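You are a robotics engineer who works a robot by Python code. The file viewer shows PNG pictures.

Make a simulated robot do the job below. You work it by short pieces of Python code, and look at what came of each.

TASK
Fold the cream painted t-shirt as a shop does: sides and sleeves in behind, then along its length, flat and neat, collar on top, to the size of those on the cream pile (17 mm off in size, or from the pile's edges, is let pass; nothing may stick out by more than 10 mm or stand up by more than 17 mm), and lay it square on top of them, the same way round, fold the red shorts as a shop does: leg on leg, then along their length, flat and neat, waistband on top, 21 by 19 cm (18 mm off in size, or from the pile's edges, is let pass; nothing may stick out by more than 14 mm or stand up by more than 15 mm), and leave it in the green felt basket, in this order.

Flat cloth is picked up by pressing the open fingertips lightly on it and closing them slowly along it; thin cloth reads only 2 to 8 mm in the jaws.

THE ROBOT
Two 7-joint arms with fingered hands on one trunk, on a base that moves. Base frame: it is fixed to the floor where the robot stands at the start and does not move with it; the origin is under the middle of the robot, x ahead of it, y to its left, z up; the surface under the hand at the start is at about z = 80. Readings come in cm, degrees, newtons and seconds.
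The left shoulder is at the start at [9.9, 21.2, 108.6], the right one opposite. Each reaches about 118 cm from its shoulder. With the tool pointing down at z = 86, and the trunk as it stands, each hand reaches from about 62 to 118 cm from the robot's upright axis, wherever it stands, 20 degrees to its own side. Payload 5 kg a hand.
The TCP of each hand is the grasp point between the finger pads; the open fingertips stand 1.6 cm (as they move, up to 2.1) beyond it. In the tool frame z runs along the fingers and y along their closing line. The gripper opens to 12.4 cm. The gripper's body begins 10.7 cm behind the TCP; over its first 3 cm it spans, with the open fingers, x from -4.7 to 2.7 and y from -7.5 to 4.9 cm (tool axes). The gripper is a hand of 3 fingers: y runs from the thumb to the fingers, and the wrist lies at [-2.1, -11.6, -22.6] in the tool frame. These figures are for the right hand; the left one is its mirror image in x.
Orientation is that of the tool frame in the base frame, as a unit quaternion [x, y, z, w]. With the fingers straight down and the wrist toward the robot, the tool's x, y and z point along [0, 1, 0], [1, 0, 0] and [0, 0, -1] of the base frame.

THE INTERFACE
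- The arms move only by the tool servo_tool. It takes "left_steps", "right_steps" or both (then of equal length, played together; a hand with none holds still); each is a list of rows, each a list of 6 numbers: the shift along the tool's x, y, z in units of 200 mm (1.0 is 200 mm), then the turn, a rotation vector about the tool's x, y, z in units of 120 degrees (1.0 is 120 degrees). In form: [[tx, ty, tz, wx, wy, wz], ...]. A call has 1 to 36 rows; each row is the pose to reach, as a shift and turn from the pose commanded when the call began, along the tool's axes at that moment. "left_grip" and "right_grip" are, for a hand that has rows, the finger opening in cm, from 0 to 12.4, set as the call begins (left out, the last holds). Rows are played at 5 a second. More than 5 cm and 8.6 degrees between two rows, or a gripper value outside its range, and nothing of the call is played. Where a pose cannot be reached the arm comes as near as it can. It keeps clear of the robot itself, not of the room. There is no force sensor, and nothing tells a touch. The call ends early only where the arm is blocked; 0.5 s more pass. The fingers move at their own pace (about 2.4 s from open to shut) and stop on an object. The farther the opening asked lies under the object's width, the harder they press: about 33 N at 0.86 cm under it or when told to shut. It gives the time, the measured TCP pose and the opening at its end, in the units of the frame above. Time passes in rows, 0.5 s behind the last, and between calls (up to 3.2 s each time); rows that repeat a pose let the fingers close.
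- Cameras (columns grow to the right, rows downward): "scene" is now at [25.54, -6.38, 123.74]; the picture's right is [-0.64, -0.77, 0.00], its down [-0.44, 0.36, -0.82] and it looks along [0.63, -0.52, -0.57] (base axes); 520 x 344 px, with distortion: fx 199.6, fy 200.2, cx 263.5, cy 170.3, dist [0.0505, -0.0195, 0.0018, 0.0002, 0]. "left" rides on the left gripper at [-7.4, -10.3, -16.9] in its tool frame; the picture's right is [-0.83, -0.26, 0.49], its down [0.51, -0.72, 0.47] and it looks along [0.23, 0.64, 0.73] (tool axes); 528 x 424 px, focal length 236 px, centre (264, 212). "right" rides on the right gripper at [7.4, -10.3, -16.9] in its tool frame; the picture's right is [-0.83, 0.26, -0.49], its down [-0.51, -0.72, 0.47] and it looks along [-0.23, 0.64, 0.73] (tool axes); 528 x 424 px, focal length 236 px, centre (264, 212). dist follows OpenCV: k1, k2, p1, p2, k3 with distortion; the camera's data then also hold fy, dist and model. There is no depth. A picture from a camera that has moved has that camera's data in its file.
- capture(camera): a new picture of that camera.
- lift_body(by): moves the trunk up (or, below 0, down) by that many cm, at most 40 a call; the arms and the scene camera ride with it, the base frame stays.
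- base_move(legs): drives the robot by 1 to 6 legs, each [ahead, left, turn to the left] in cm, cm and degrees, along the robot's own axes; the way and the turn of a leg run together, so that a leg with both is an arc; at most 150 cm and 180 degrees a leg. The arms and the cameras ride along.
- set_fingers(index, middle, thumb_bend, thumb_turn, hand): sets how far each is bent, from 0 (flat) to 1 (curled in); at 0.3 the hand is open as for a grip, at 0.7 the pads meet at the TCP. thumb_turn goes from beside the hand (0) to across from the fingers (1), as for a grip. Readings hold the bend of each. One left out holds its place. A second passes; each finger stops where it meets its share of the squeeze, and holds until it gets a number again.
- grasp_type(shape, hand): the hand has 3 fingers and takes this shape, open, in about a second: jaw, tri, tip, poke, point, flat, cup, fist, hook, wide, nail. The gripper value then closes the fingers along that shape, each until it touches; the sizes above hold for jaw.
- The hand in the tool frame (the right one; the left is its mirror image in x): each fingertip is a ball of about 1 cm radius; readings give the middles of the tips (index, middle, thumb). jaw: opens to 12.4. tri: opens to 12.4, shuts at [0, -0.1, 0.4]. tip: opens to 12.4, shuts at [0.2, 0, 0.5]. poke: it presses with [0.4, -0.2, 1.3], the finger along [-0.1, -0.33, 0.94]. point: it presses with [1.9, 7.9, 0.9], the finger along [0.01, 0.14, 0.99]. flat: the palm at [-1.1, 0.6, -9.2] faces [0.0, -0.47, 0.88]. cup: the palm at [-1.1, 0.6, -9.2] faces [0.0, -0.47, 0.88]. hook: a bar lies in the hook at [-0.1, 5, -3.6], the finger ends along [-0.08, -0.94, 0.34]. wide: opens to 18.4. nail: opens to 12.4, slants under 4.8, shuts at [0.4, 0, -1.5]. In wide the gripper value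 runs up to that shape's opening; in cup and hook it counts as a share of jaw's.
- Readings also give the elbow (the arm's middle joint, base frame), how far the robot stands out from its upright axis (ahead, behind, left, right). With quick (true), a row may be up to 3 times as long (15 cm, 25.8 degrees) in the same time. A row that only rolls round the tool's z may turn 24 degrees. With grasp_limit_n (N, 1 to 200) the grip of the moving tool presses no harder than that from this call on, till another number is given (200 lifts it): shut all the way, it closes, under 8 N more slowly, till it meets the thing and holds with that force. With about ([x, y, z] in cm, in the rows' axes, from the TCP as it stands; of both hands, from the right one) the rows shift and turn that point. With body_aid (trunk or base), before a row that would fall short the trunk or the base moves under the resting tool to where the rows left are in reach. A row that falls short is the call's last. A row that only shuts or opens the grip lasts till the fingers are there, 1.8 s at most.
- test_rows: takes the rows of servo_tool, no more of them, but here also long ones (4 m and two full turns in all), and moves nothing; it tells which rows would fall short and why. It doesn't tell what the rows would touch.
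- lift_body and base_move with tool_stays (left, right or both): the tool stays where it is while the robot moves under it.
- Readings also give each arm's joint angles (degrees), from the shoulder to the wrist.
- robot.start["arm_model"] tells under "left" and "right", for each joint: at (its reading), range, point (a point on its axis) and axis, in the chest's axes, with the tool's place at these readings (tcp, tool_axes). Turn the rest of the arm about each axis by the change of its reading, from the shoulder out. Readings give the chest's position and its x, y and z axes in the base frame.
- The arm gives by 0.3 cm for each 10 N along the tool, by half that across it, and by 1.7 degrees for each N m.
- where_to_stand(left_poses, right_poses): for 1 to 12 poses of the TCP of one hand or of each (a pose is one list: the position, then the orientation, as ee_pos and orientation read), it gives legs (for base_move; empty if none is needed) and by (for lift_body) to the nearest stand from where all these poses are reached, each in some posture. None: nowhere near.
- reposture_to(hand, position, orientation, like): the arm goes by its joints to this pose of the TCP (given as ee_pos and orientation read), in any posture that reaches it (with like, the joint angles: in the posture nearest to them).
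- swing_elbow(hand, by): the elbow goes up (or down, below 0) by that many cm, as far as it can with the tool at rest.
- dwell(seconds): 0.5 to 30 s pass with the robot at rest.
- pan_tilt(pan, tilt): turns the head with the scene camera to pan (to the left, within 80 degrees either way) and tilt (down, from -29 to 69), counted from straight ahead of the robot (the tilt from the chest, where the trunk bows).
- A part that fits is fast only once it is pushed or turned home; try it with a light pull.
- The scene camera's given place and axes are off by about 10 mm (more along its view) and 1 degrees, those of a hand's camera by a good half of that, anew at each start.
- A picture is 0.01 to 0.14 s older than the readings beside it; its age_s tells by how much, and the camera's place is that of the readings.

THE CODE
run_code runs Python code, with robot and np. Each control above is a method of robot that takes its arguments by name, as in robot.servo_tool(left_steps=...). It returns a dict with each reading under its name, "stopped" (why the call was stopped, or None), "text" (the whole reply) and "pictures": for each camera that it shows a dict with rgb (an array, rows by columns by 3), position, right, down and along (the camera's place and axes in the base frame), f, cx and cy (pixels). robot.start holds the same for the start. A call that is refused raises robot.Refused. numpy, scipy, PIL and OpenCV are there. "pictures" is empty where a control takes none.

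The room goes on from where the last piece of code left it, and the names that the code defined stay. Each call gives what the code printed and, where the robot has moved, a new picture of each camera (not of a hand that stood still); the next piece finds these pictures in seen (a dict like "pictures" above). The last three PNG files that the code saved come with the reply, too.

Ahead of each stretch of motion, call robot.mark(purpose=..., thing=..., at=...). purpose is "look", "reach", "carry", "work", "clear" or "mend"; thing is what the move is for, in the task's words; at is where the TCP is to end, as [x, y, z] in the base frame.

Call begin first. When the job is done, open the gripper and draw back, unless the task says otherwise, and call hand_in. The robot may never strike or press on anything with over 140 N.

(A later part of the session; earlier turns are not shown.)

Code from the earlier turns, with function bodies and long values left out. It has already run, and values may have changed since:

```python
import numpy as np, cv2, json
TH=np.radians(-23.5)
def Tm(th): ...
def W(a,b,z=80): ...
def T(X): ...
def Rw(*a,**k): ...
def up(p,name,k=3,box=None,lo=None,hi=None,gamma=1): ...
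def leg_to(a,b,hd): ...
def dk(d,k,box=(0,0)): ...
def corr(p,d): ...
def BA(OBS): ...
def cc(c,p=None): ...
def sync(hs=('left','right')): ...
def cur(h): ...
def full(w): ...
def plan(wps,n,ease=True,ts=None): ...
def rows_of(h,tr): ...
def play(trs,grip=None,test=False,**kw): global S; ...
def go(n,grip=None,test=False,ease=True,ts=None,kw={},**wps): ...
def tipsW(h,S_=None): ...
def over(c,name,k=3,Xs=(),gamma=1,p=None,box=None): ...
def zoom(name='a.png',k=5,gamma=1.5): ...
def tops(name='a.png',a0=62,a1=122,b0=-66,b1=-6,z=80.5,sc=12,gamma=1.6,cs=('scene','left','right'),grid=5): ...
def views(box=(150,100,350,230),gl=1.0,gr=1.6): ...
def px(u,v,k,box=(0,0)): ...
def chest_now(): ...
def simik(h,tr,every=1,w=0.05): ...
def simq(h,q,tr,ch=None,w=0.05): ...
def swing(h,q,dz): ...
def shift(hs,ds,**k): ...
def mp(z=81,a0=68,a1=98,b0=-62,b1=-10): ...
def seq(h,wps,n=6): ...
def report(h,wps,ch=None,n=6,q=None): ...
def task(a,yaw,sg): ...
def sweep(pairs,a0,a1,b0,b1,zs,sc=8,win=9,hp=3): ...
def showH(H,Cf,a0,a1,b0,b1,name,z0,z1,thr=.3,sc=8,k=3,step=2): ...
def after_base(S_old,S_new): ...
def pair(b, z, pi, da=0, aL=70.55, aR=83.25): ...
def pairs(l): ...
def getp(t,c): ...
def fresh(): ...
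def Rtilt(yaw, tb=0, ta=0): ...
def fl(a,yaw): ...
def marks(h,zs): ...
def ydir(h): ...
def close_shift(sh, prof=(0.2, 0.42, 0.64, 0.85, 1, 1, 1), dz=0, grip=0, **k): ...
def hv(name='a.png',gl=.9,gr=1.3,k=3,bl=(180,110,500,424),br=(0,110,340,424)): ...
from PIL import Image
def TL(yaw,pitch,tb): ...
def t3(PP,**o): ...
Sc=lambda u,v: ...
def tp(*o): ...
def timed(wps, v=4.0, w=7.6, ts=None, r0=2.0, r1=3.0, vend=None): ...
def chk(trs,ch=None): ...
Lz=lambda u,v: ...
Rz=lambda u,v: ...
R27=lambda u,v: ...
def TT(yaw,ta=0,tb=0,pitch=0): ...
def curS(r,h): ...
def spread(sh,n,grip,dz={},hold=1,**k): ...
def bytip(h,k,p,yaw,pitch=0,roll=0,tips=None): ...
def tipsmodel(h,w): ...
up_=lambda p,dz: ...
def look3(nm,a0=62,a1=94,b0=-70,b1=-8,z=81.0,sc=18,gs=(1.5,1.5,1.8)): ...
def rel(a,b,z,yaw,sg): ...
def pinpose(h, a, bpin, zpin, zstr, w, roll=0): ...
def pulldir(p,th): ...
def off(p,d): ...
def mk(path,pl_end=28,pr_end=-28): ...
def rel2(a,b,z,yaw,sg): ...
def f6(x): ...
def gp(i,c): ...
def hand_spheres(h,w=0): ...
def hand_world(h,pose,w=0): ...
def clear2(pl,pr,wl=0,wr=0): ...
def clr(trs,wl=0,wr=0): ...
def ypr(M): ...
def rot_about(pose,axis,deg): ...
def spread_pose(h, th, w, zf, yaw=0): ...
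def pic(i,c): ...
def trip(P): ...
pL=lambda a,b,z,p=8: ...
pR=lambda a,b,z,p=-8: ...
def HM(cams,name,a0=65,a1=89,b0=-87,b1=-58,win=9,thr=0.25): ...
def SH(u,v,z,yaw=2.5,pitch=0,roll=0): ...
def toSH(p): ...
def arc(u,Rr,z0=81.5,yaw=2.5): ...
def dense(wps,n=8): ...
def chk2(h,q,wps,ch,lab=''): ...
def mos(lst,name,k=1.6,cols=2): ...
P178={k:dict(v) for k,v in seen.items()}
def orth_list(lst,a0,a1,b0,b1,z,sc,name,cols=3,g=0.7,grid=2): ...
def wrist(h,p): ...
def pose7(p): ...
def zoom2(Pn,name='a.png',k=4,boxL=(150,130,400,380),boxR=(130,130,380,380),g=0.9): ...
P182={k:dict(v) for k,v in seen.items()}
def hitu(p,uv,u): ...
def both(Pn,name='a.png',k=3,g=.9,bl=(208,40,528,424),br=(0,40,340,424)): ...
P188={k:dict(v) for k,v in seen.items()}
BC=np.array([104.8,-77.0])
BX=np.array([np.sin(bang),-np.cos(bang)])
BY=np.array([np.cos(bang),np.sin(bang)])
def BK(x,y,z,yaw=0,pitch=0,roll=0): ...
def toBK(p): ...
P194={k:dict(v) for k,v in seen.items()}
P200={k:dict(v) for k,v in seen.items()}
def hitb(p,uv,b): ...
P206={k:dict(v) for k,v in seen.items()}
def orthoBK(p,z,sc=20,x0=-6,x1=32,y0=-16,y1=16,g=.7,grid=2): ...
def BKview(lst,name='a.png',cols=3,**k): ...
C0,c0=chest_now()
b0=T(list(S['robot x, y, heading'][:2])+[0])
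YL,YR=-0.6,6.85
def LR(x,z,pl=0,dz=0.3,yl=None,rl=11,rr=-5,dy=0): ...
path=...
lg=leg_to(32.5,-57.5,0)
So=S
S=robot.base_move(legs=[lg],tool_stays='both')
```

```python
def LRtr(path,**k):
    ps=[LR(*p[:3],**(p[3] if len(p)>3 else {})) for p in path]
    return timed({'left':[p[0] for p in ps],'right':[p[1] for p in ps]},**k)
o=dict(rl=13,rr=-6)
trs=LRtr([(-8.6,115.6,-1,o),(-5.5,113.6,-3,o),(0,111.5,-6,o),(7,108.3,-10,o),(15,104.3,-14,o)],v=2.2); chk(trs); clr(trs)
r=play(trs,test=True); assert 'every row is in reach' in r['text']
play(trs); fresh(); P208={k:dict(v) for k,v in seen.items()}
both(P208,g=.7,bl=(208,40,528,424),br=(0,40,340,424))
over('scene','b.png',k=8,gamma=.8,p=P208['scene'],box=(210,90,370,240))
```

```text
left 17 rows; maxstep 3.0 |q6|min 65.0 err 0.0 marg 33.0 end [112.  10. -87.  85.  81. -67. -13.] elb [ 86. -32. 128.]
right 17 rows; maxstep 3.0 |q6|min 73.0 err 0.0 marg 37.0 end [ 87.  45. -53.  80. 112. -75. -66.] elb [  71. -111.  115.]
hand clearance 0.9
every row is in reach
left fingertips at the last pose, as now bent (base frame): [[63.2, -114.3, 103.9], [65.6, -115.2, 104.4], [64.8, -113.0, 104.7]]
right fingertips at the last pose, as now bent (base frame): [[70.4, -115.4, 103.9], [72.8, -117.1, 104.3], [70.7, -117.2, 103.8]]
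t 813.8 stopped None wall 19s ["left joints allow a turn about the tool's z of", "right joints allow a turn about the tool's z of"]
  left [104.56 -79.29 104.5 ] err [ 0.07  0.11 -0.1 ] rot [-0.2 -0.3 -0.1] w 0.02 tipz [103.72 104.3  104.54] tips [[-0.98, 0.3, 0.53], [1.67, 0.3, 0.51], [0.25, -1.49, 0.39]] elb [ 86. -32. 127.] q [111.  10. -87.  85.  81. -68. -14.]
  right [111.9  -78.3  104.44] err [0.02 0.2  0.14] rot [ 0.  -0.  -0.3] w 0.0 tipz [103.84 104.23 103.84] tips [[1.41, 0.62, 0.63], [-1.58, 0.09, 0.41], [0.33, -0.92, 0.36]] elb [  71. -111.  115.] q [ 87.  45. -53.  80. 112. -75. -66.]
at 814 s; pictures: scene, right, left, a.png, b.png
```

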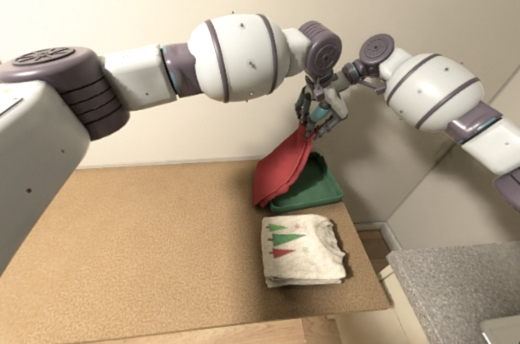

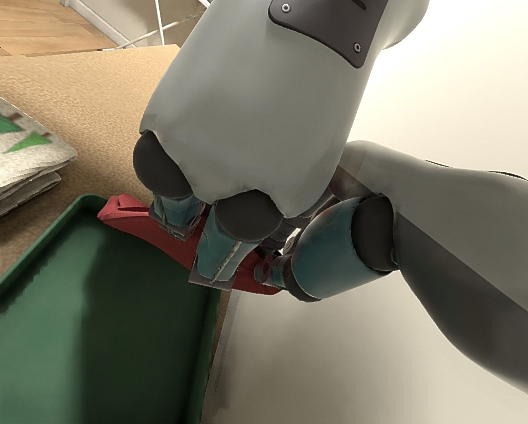

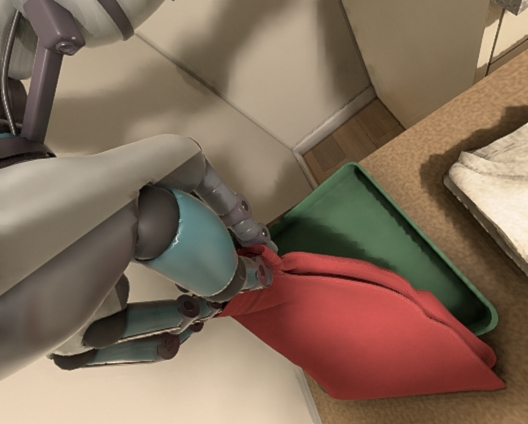

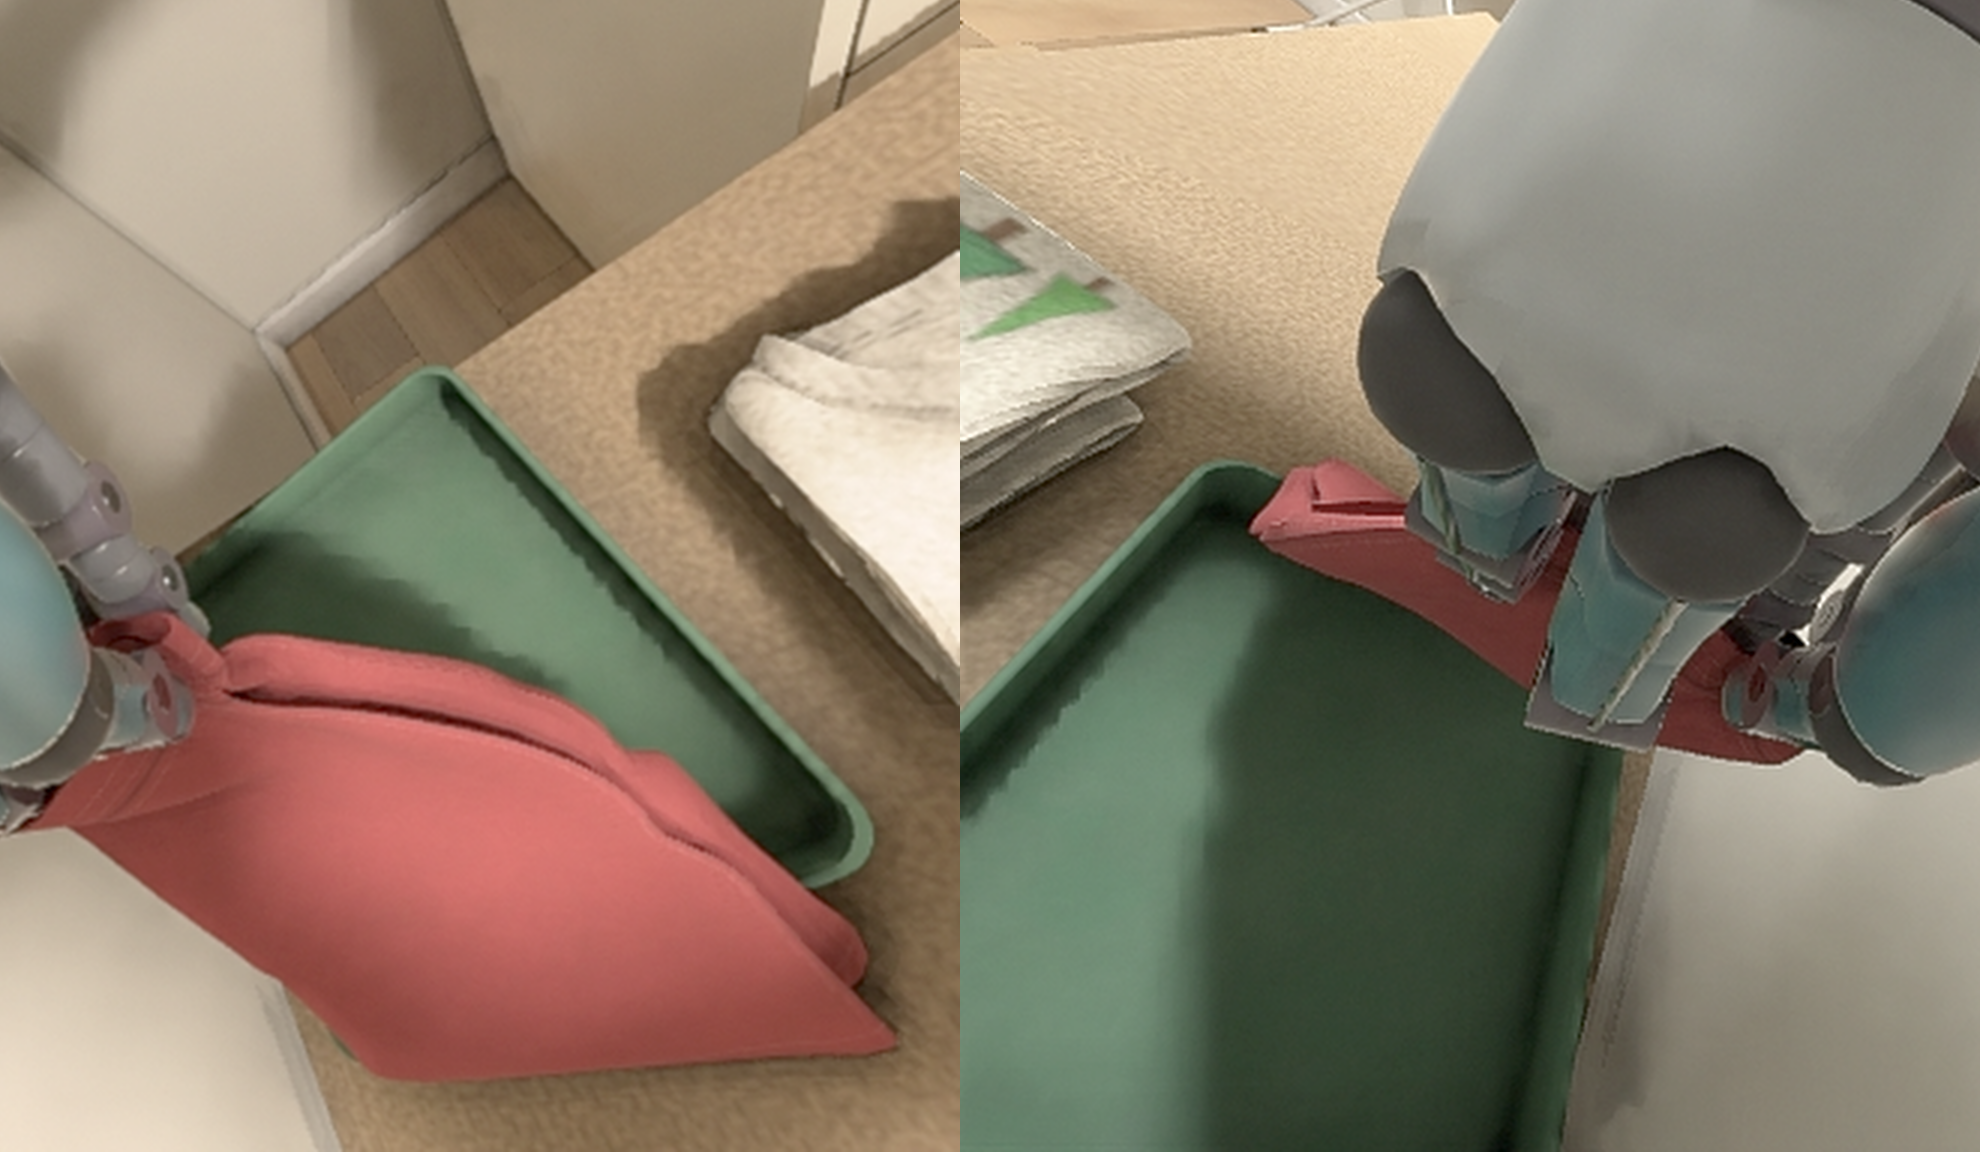

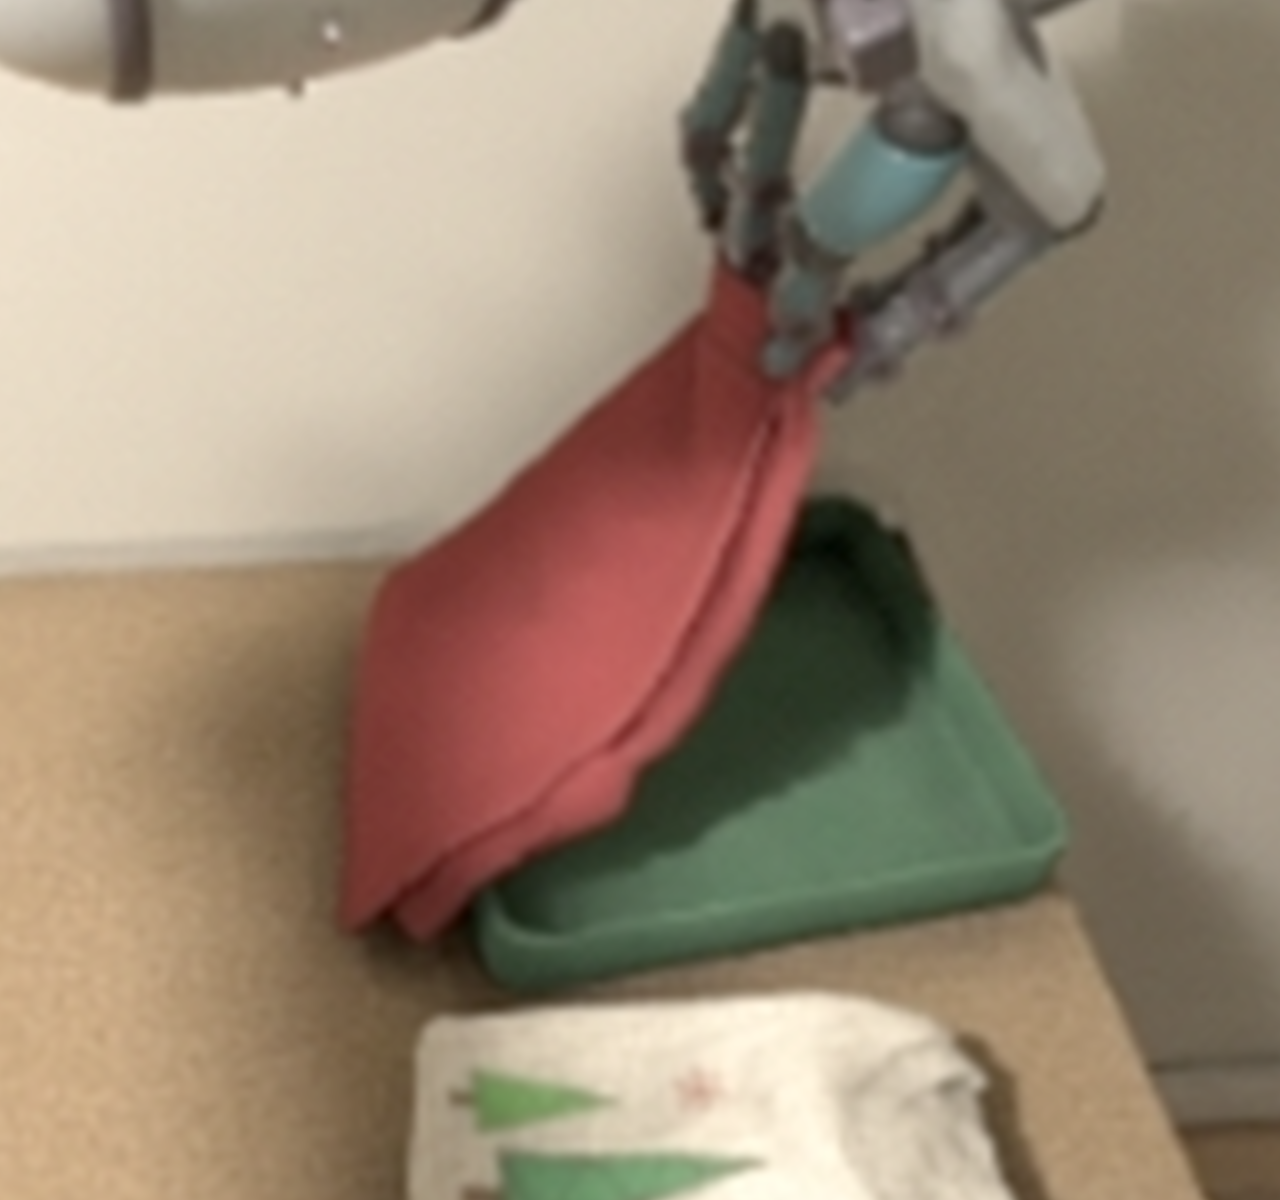

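```python
import inspect
print(cur('left'), cur('right'))
```

```text
[104.49086527 -79.40560506 104.6        -84.         -14.
  13.        ] [111.8853341  -78.49767845 104.3         90.          14.
  -6.        ]
at 814 s; pictures: none, as the robot has not moved
```

```python
fresh(); P209={k:dict(v) for k,v in seen.items()}
both(P209)
```

```text
at 814 s; pictures: a.png
```

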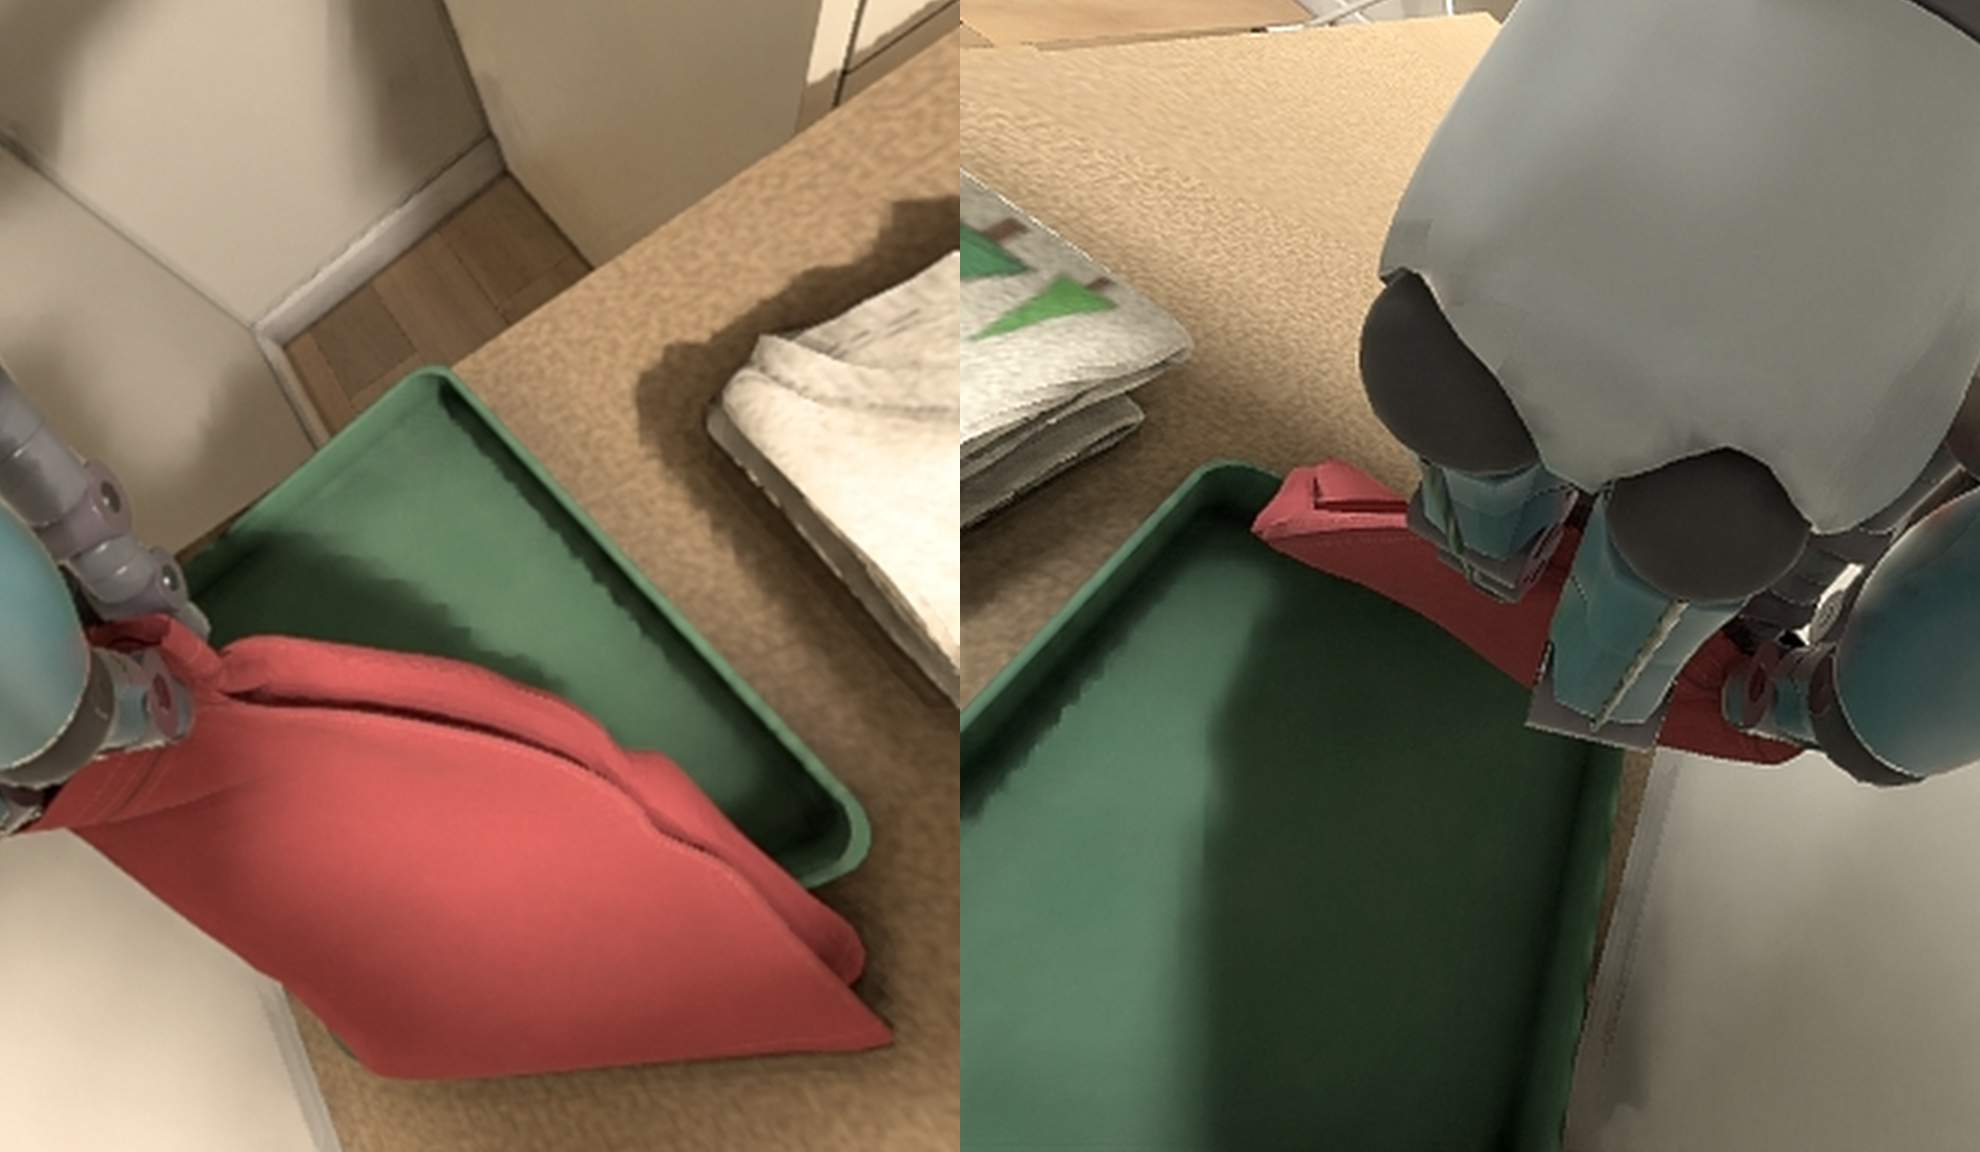

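```python
over('scene','b.png',k=4,gamma=.8,p=P209['scene'],box=(100,60,440,344))
BKview([(P209,'left',85),(P209,'scene',85)],name='a.png',cols=2,sc=20,x0=-12,x1=32,y0=-18,y1=18)
```

```text
at 814 s; pictures: b.png, a.png
```

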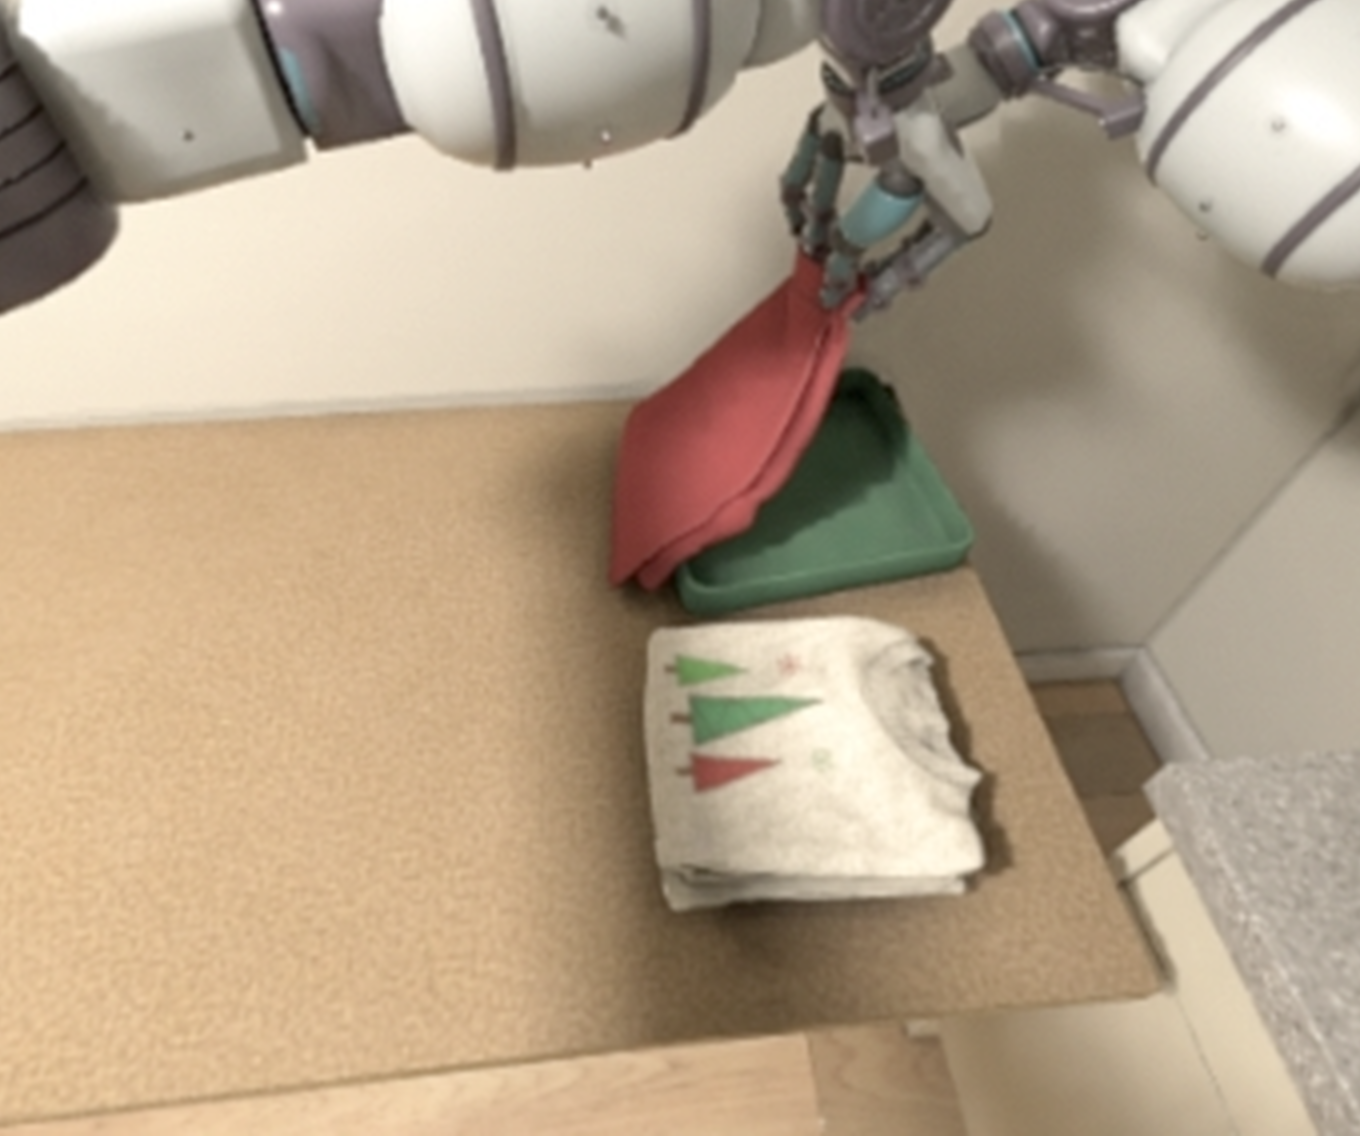

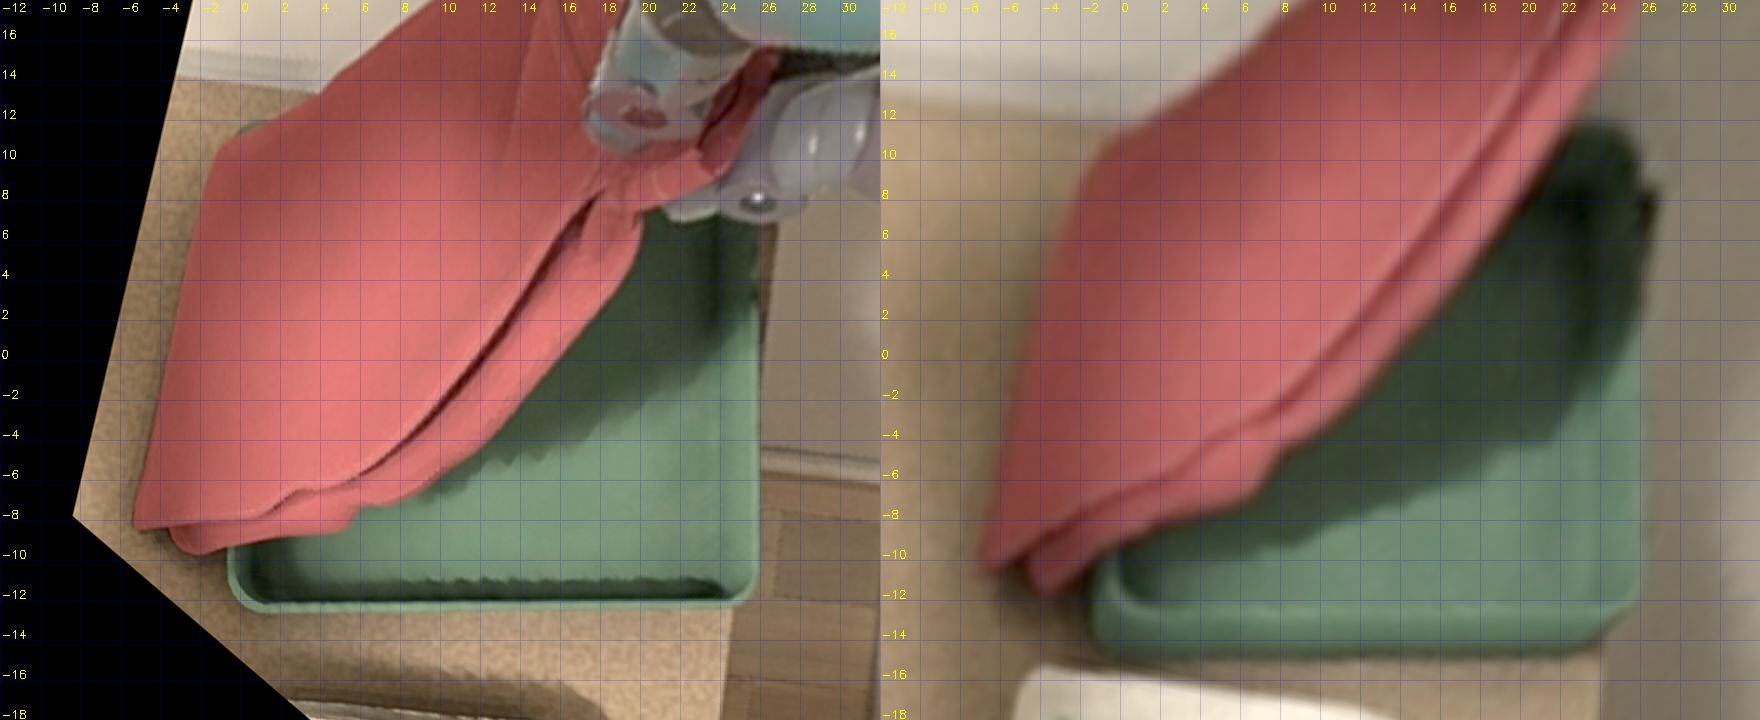

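```python
ims=[]
for n in [150,160,170,176,182,188,194,200,204,205,206,207]:
    Pn=globals().get('P%d'%n)
    if Pn is None: continue
    im=cv2.resize((255*(Pn['scene']['rgb']/255.)**.8).astype(np.uint8),None,fx=1.25,fy=1.25,interpolation=cv2.INTER_CUBIC)
    cv2.putText(im,str(n),(5,20),0,.7,(255,0,255),2); ims.append(im)
while len(ims)%3: ims.append(ims[0]*0)
Image.fromarray(np.vstack([np.hstack(ims[i:i+3]) for i in range(0,len(ims),3)])).save('a.png')
```

```text
at 814 s; pictures: a.png
```

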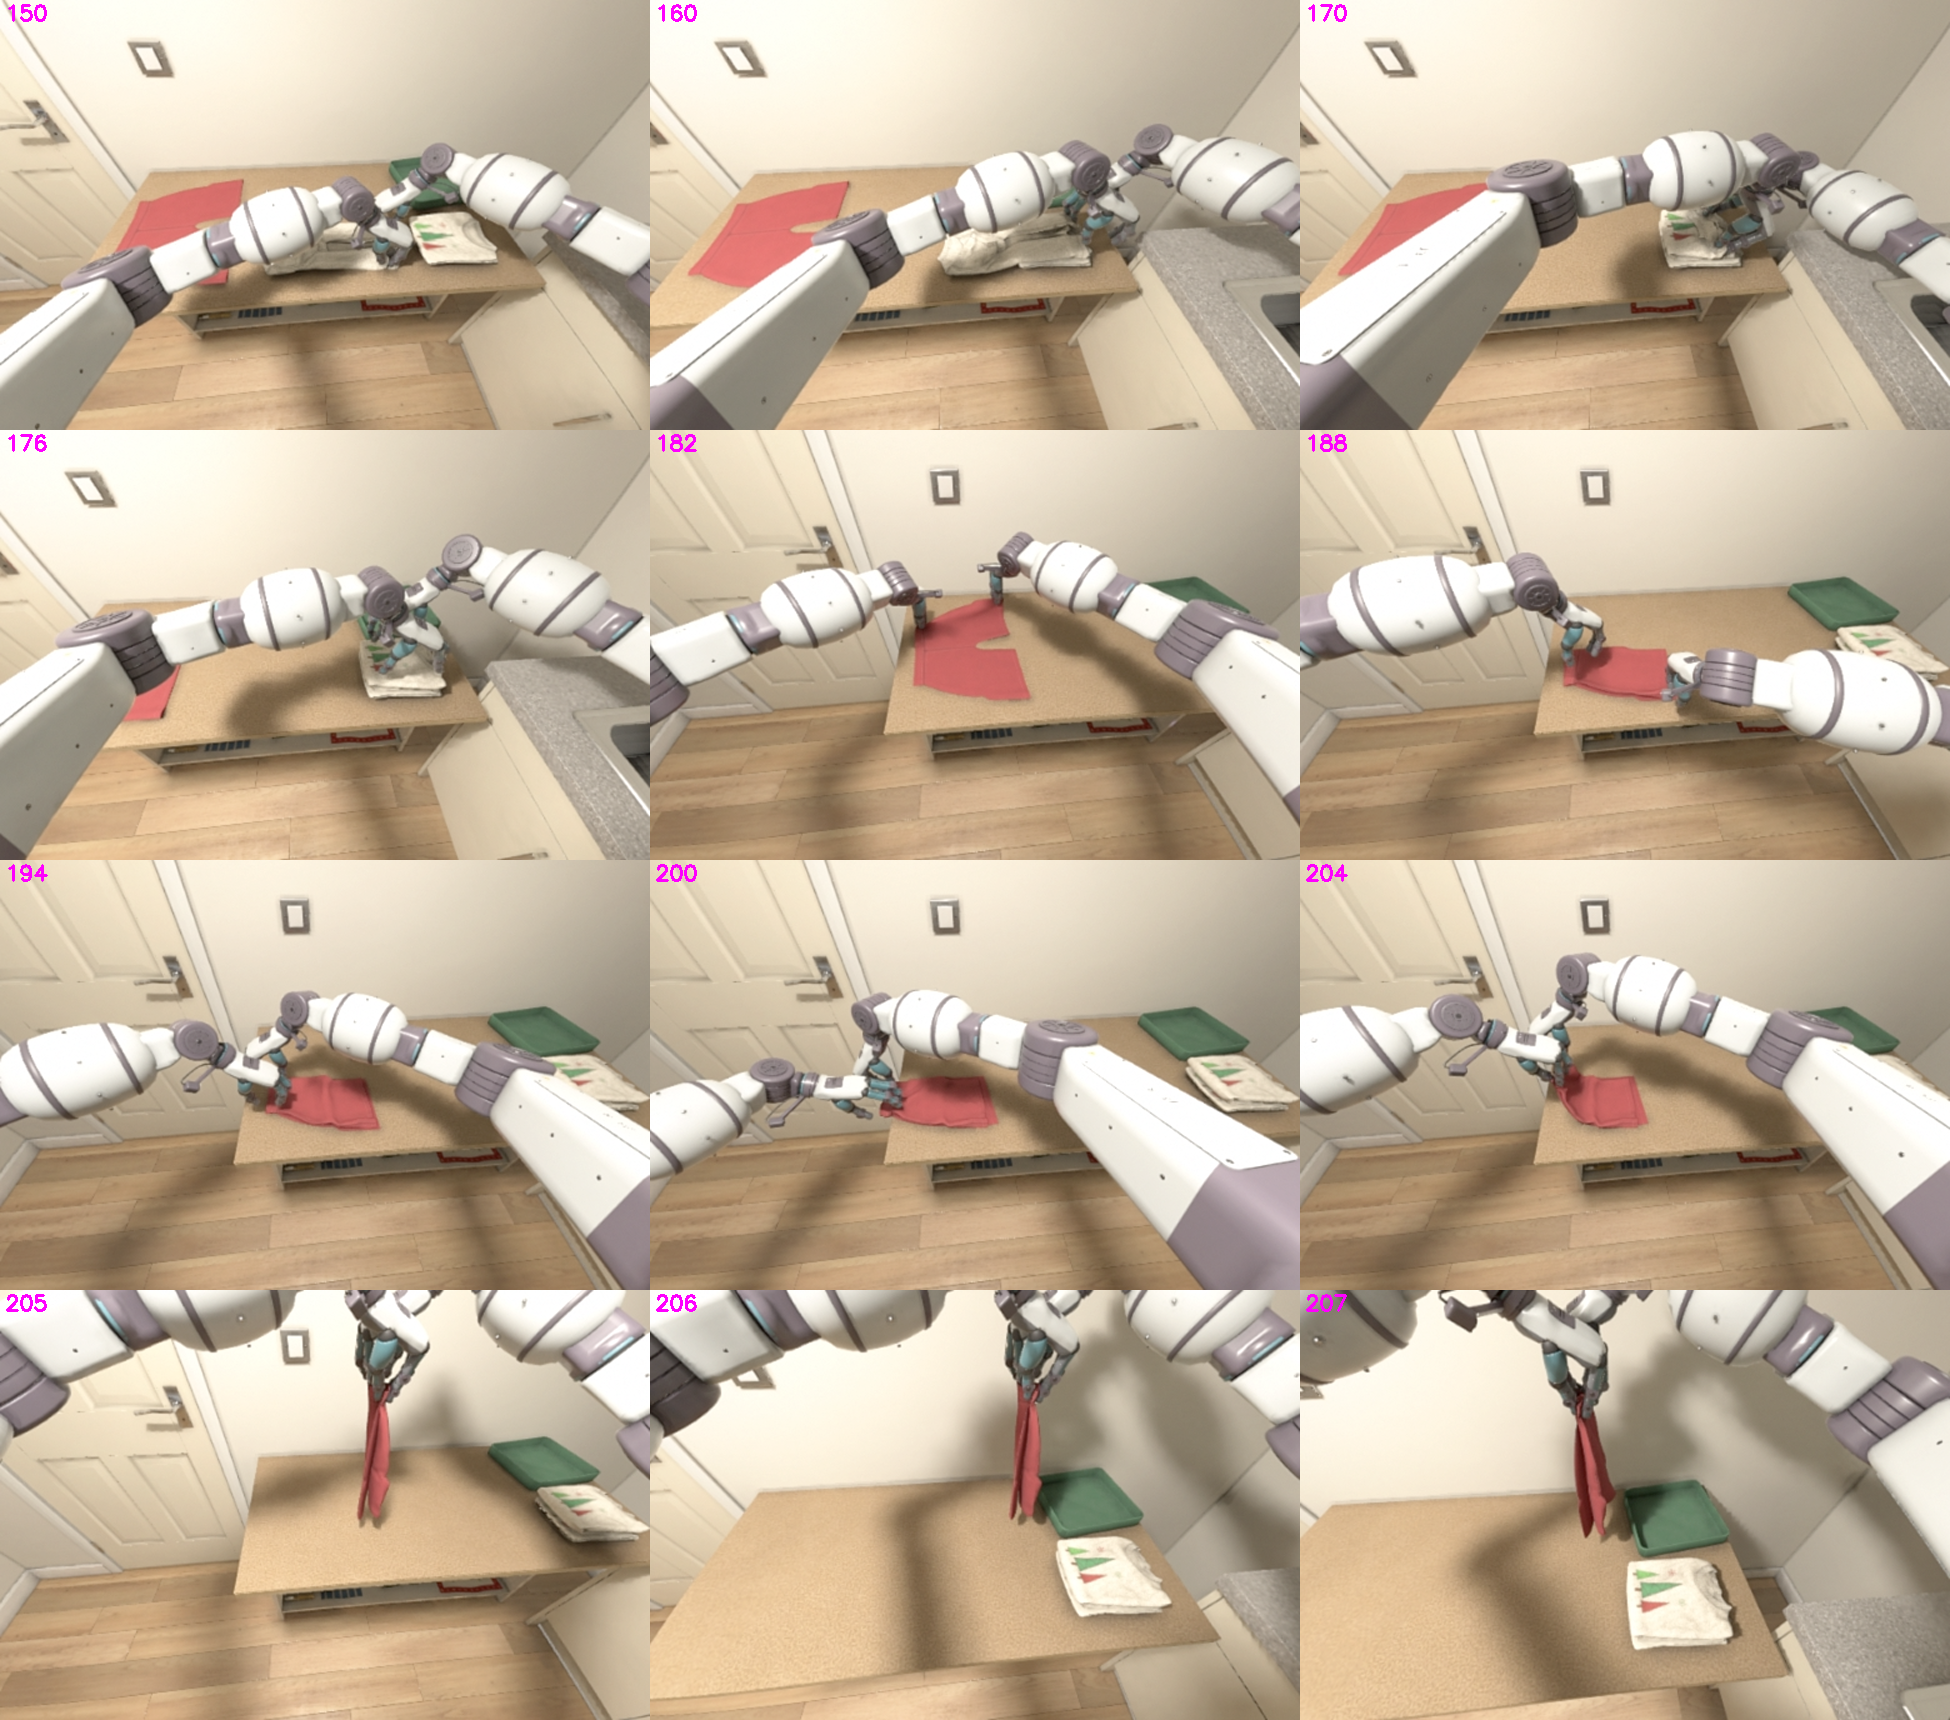

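```python
orth_list([(P182,'scene'),(P188,'scene'),(P194,'scene'),(P200,'scene')],66,116,-18,36,80.6,16,'a.png',cols=2)
```

```text
at 814 s; pictures: a.png
```

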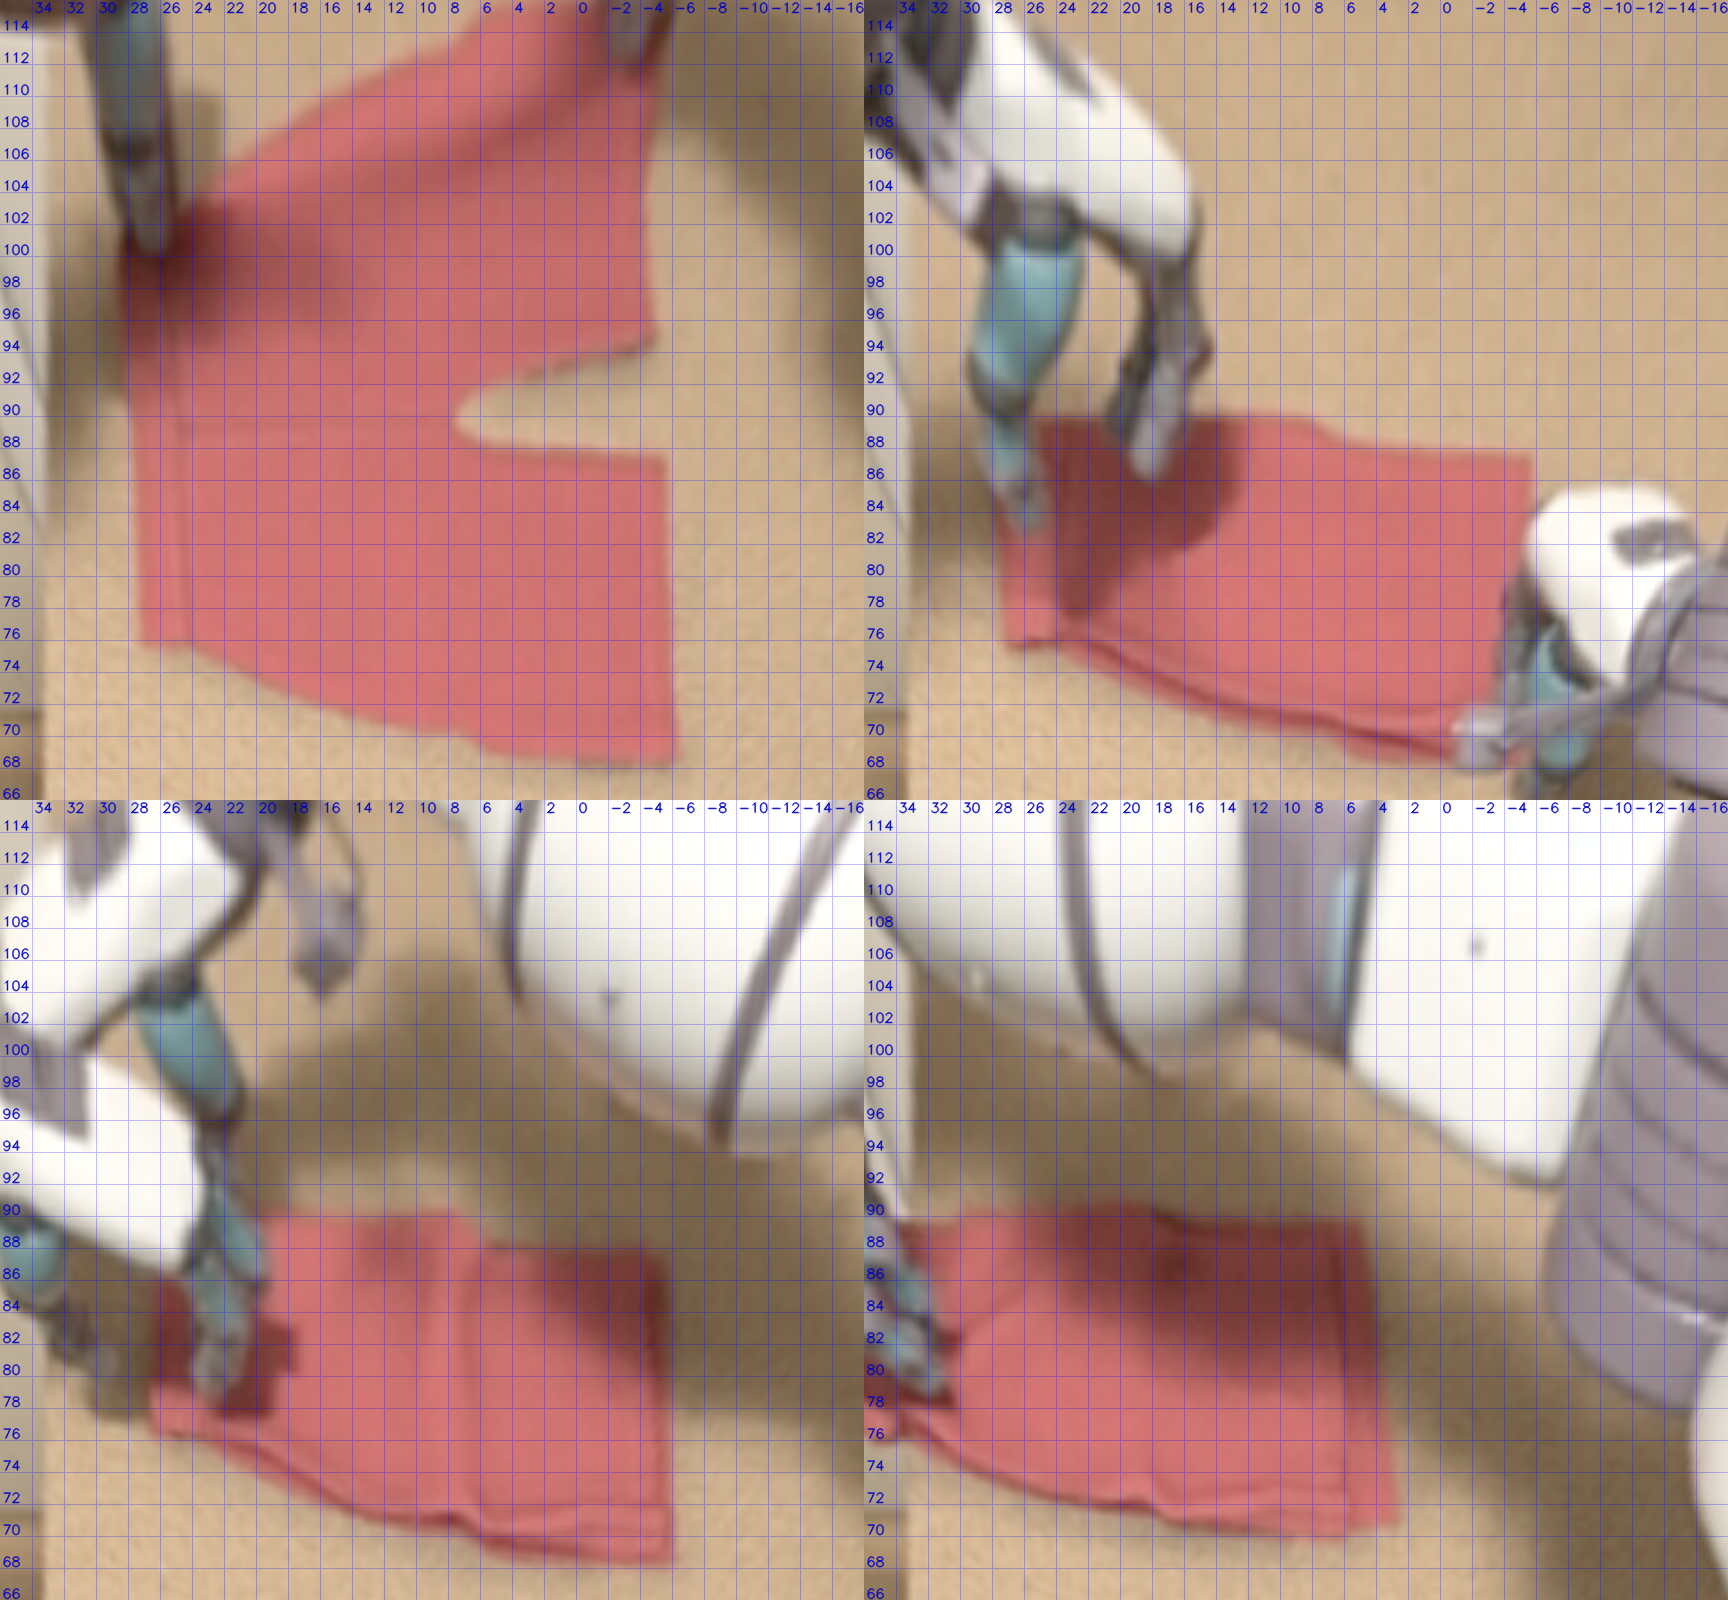

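```python
o=dict(rl=13,rr=-6)
trs=LRtr([(22,102,-16,o),(28.5,100.4,-16,o)],v=2.0)
chk(trs); clr(trs,1,1); r=play(trs,test=True)
print(T(wrist('right',trs['right'][-1])) if False else wrist('right',trs['right'][-1]), trs['left'][-1], trs['right'][-1])
```

```text
left 10 rows; maxstep 3.0 |q6|min 67.0 err 0.0 marg 14.0 end [109.  -9. -89.  63.  80. -67. -17.] elb [ 85. -47. 126.]
right 10 rows; maxstep 2.0 |q6|min 75.0 err 0.0 marg 32.0 end [ 85.  48. -50.  66. 117. -83. -82.] elb [  69. -113.  115.]
hand clearance 0.8
every row is in reach
left fingertips at the last pose, as now bent (base frame): [[59.4, -127.2, 100.0], [61.8, -128.1, 100.6], [61.0, -126.0, 100.8]]
right fingertips at the last pose, as now bent (base frame): [[66.5, -128.2, 100.0], [69.0, -130.0, 100.4], [66.9, -130.1, 99.9]]
[ 113.3 -109.3  119. ] [106.1361014  -92.80497811 100.7        -84.         -16.
  13.        ] [113.53057023 -91.8970515  100.4         90.          16.
  -6.        ]
at 814 s; pictures: scene
```

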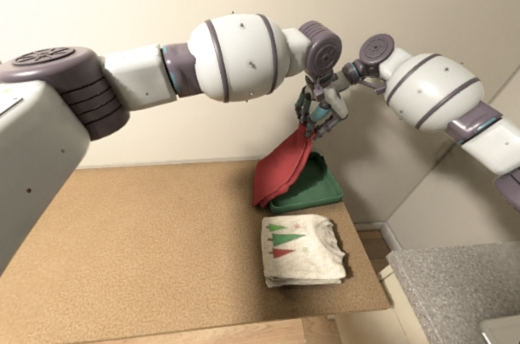

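```python
robot.mark(purpose='carry',thing='red shorts',at=[float(x) for x in W(*trs['left'][-1][:3])])
r=play(trs)
fresh(); P210={k:dict(v) for k,v in seen.items()}
both(P210,name='a.png')
BKview([(P210,'left',81.2),(P210,'scene',81.2)],name='b.png',cols=2,sc=20,x0=-8,x1=36,y0=-18,y1=18)
```

```text
t 816.6 stopped None wall 17s ["left joints allow a turn about the tool's z of", "right joints allow a turn about the tool's z of"]
  left [106.1  -92.74 100.66] err [-0.04  0.07 -0.04] rot [-0.2 -0.1 -0.1] w 0.02 tipz [ 99.87 100.46 100.75] tips [[-0.98, 0.3, 0.53], [1.67, 0.3, 0.51], [0.25, -1.49, 0.39]] elb [ 85. -48. 126.] q [110.  -8. -89.  63.  80. -66. -17.]
  right [113.31 -91.84 100.48] err [-0.22  0.05  0.08] rot [ 0.1  0.1 -0.1] w 0.0 tipz [ 99.91 100.27  99.83] tips [[1.27, 0.59, 0.63], [-1.58, 0.09, 0.41], [0.18, -0.92, 0.4]] elb [  69. -113.  114.] q [ 84.  48. -50.  66. 116. -83. -82.]
at 817 s; pictures: scene, right, left, a.png, b.png
```

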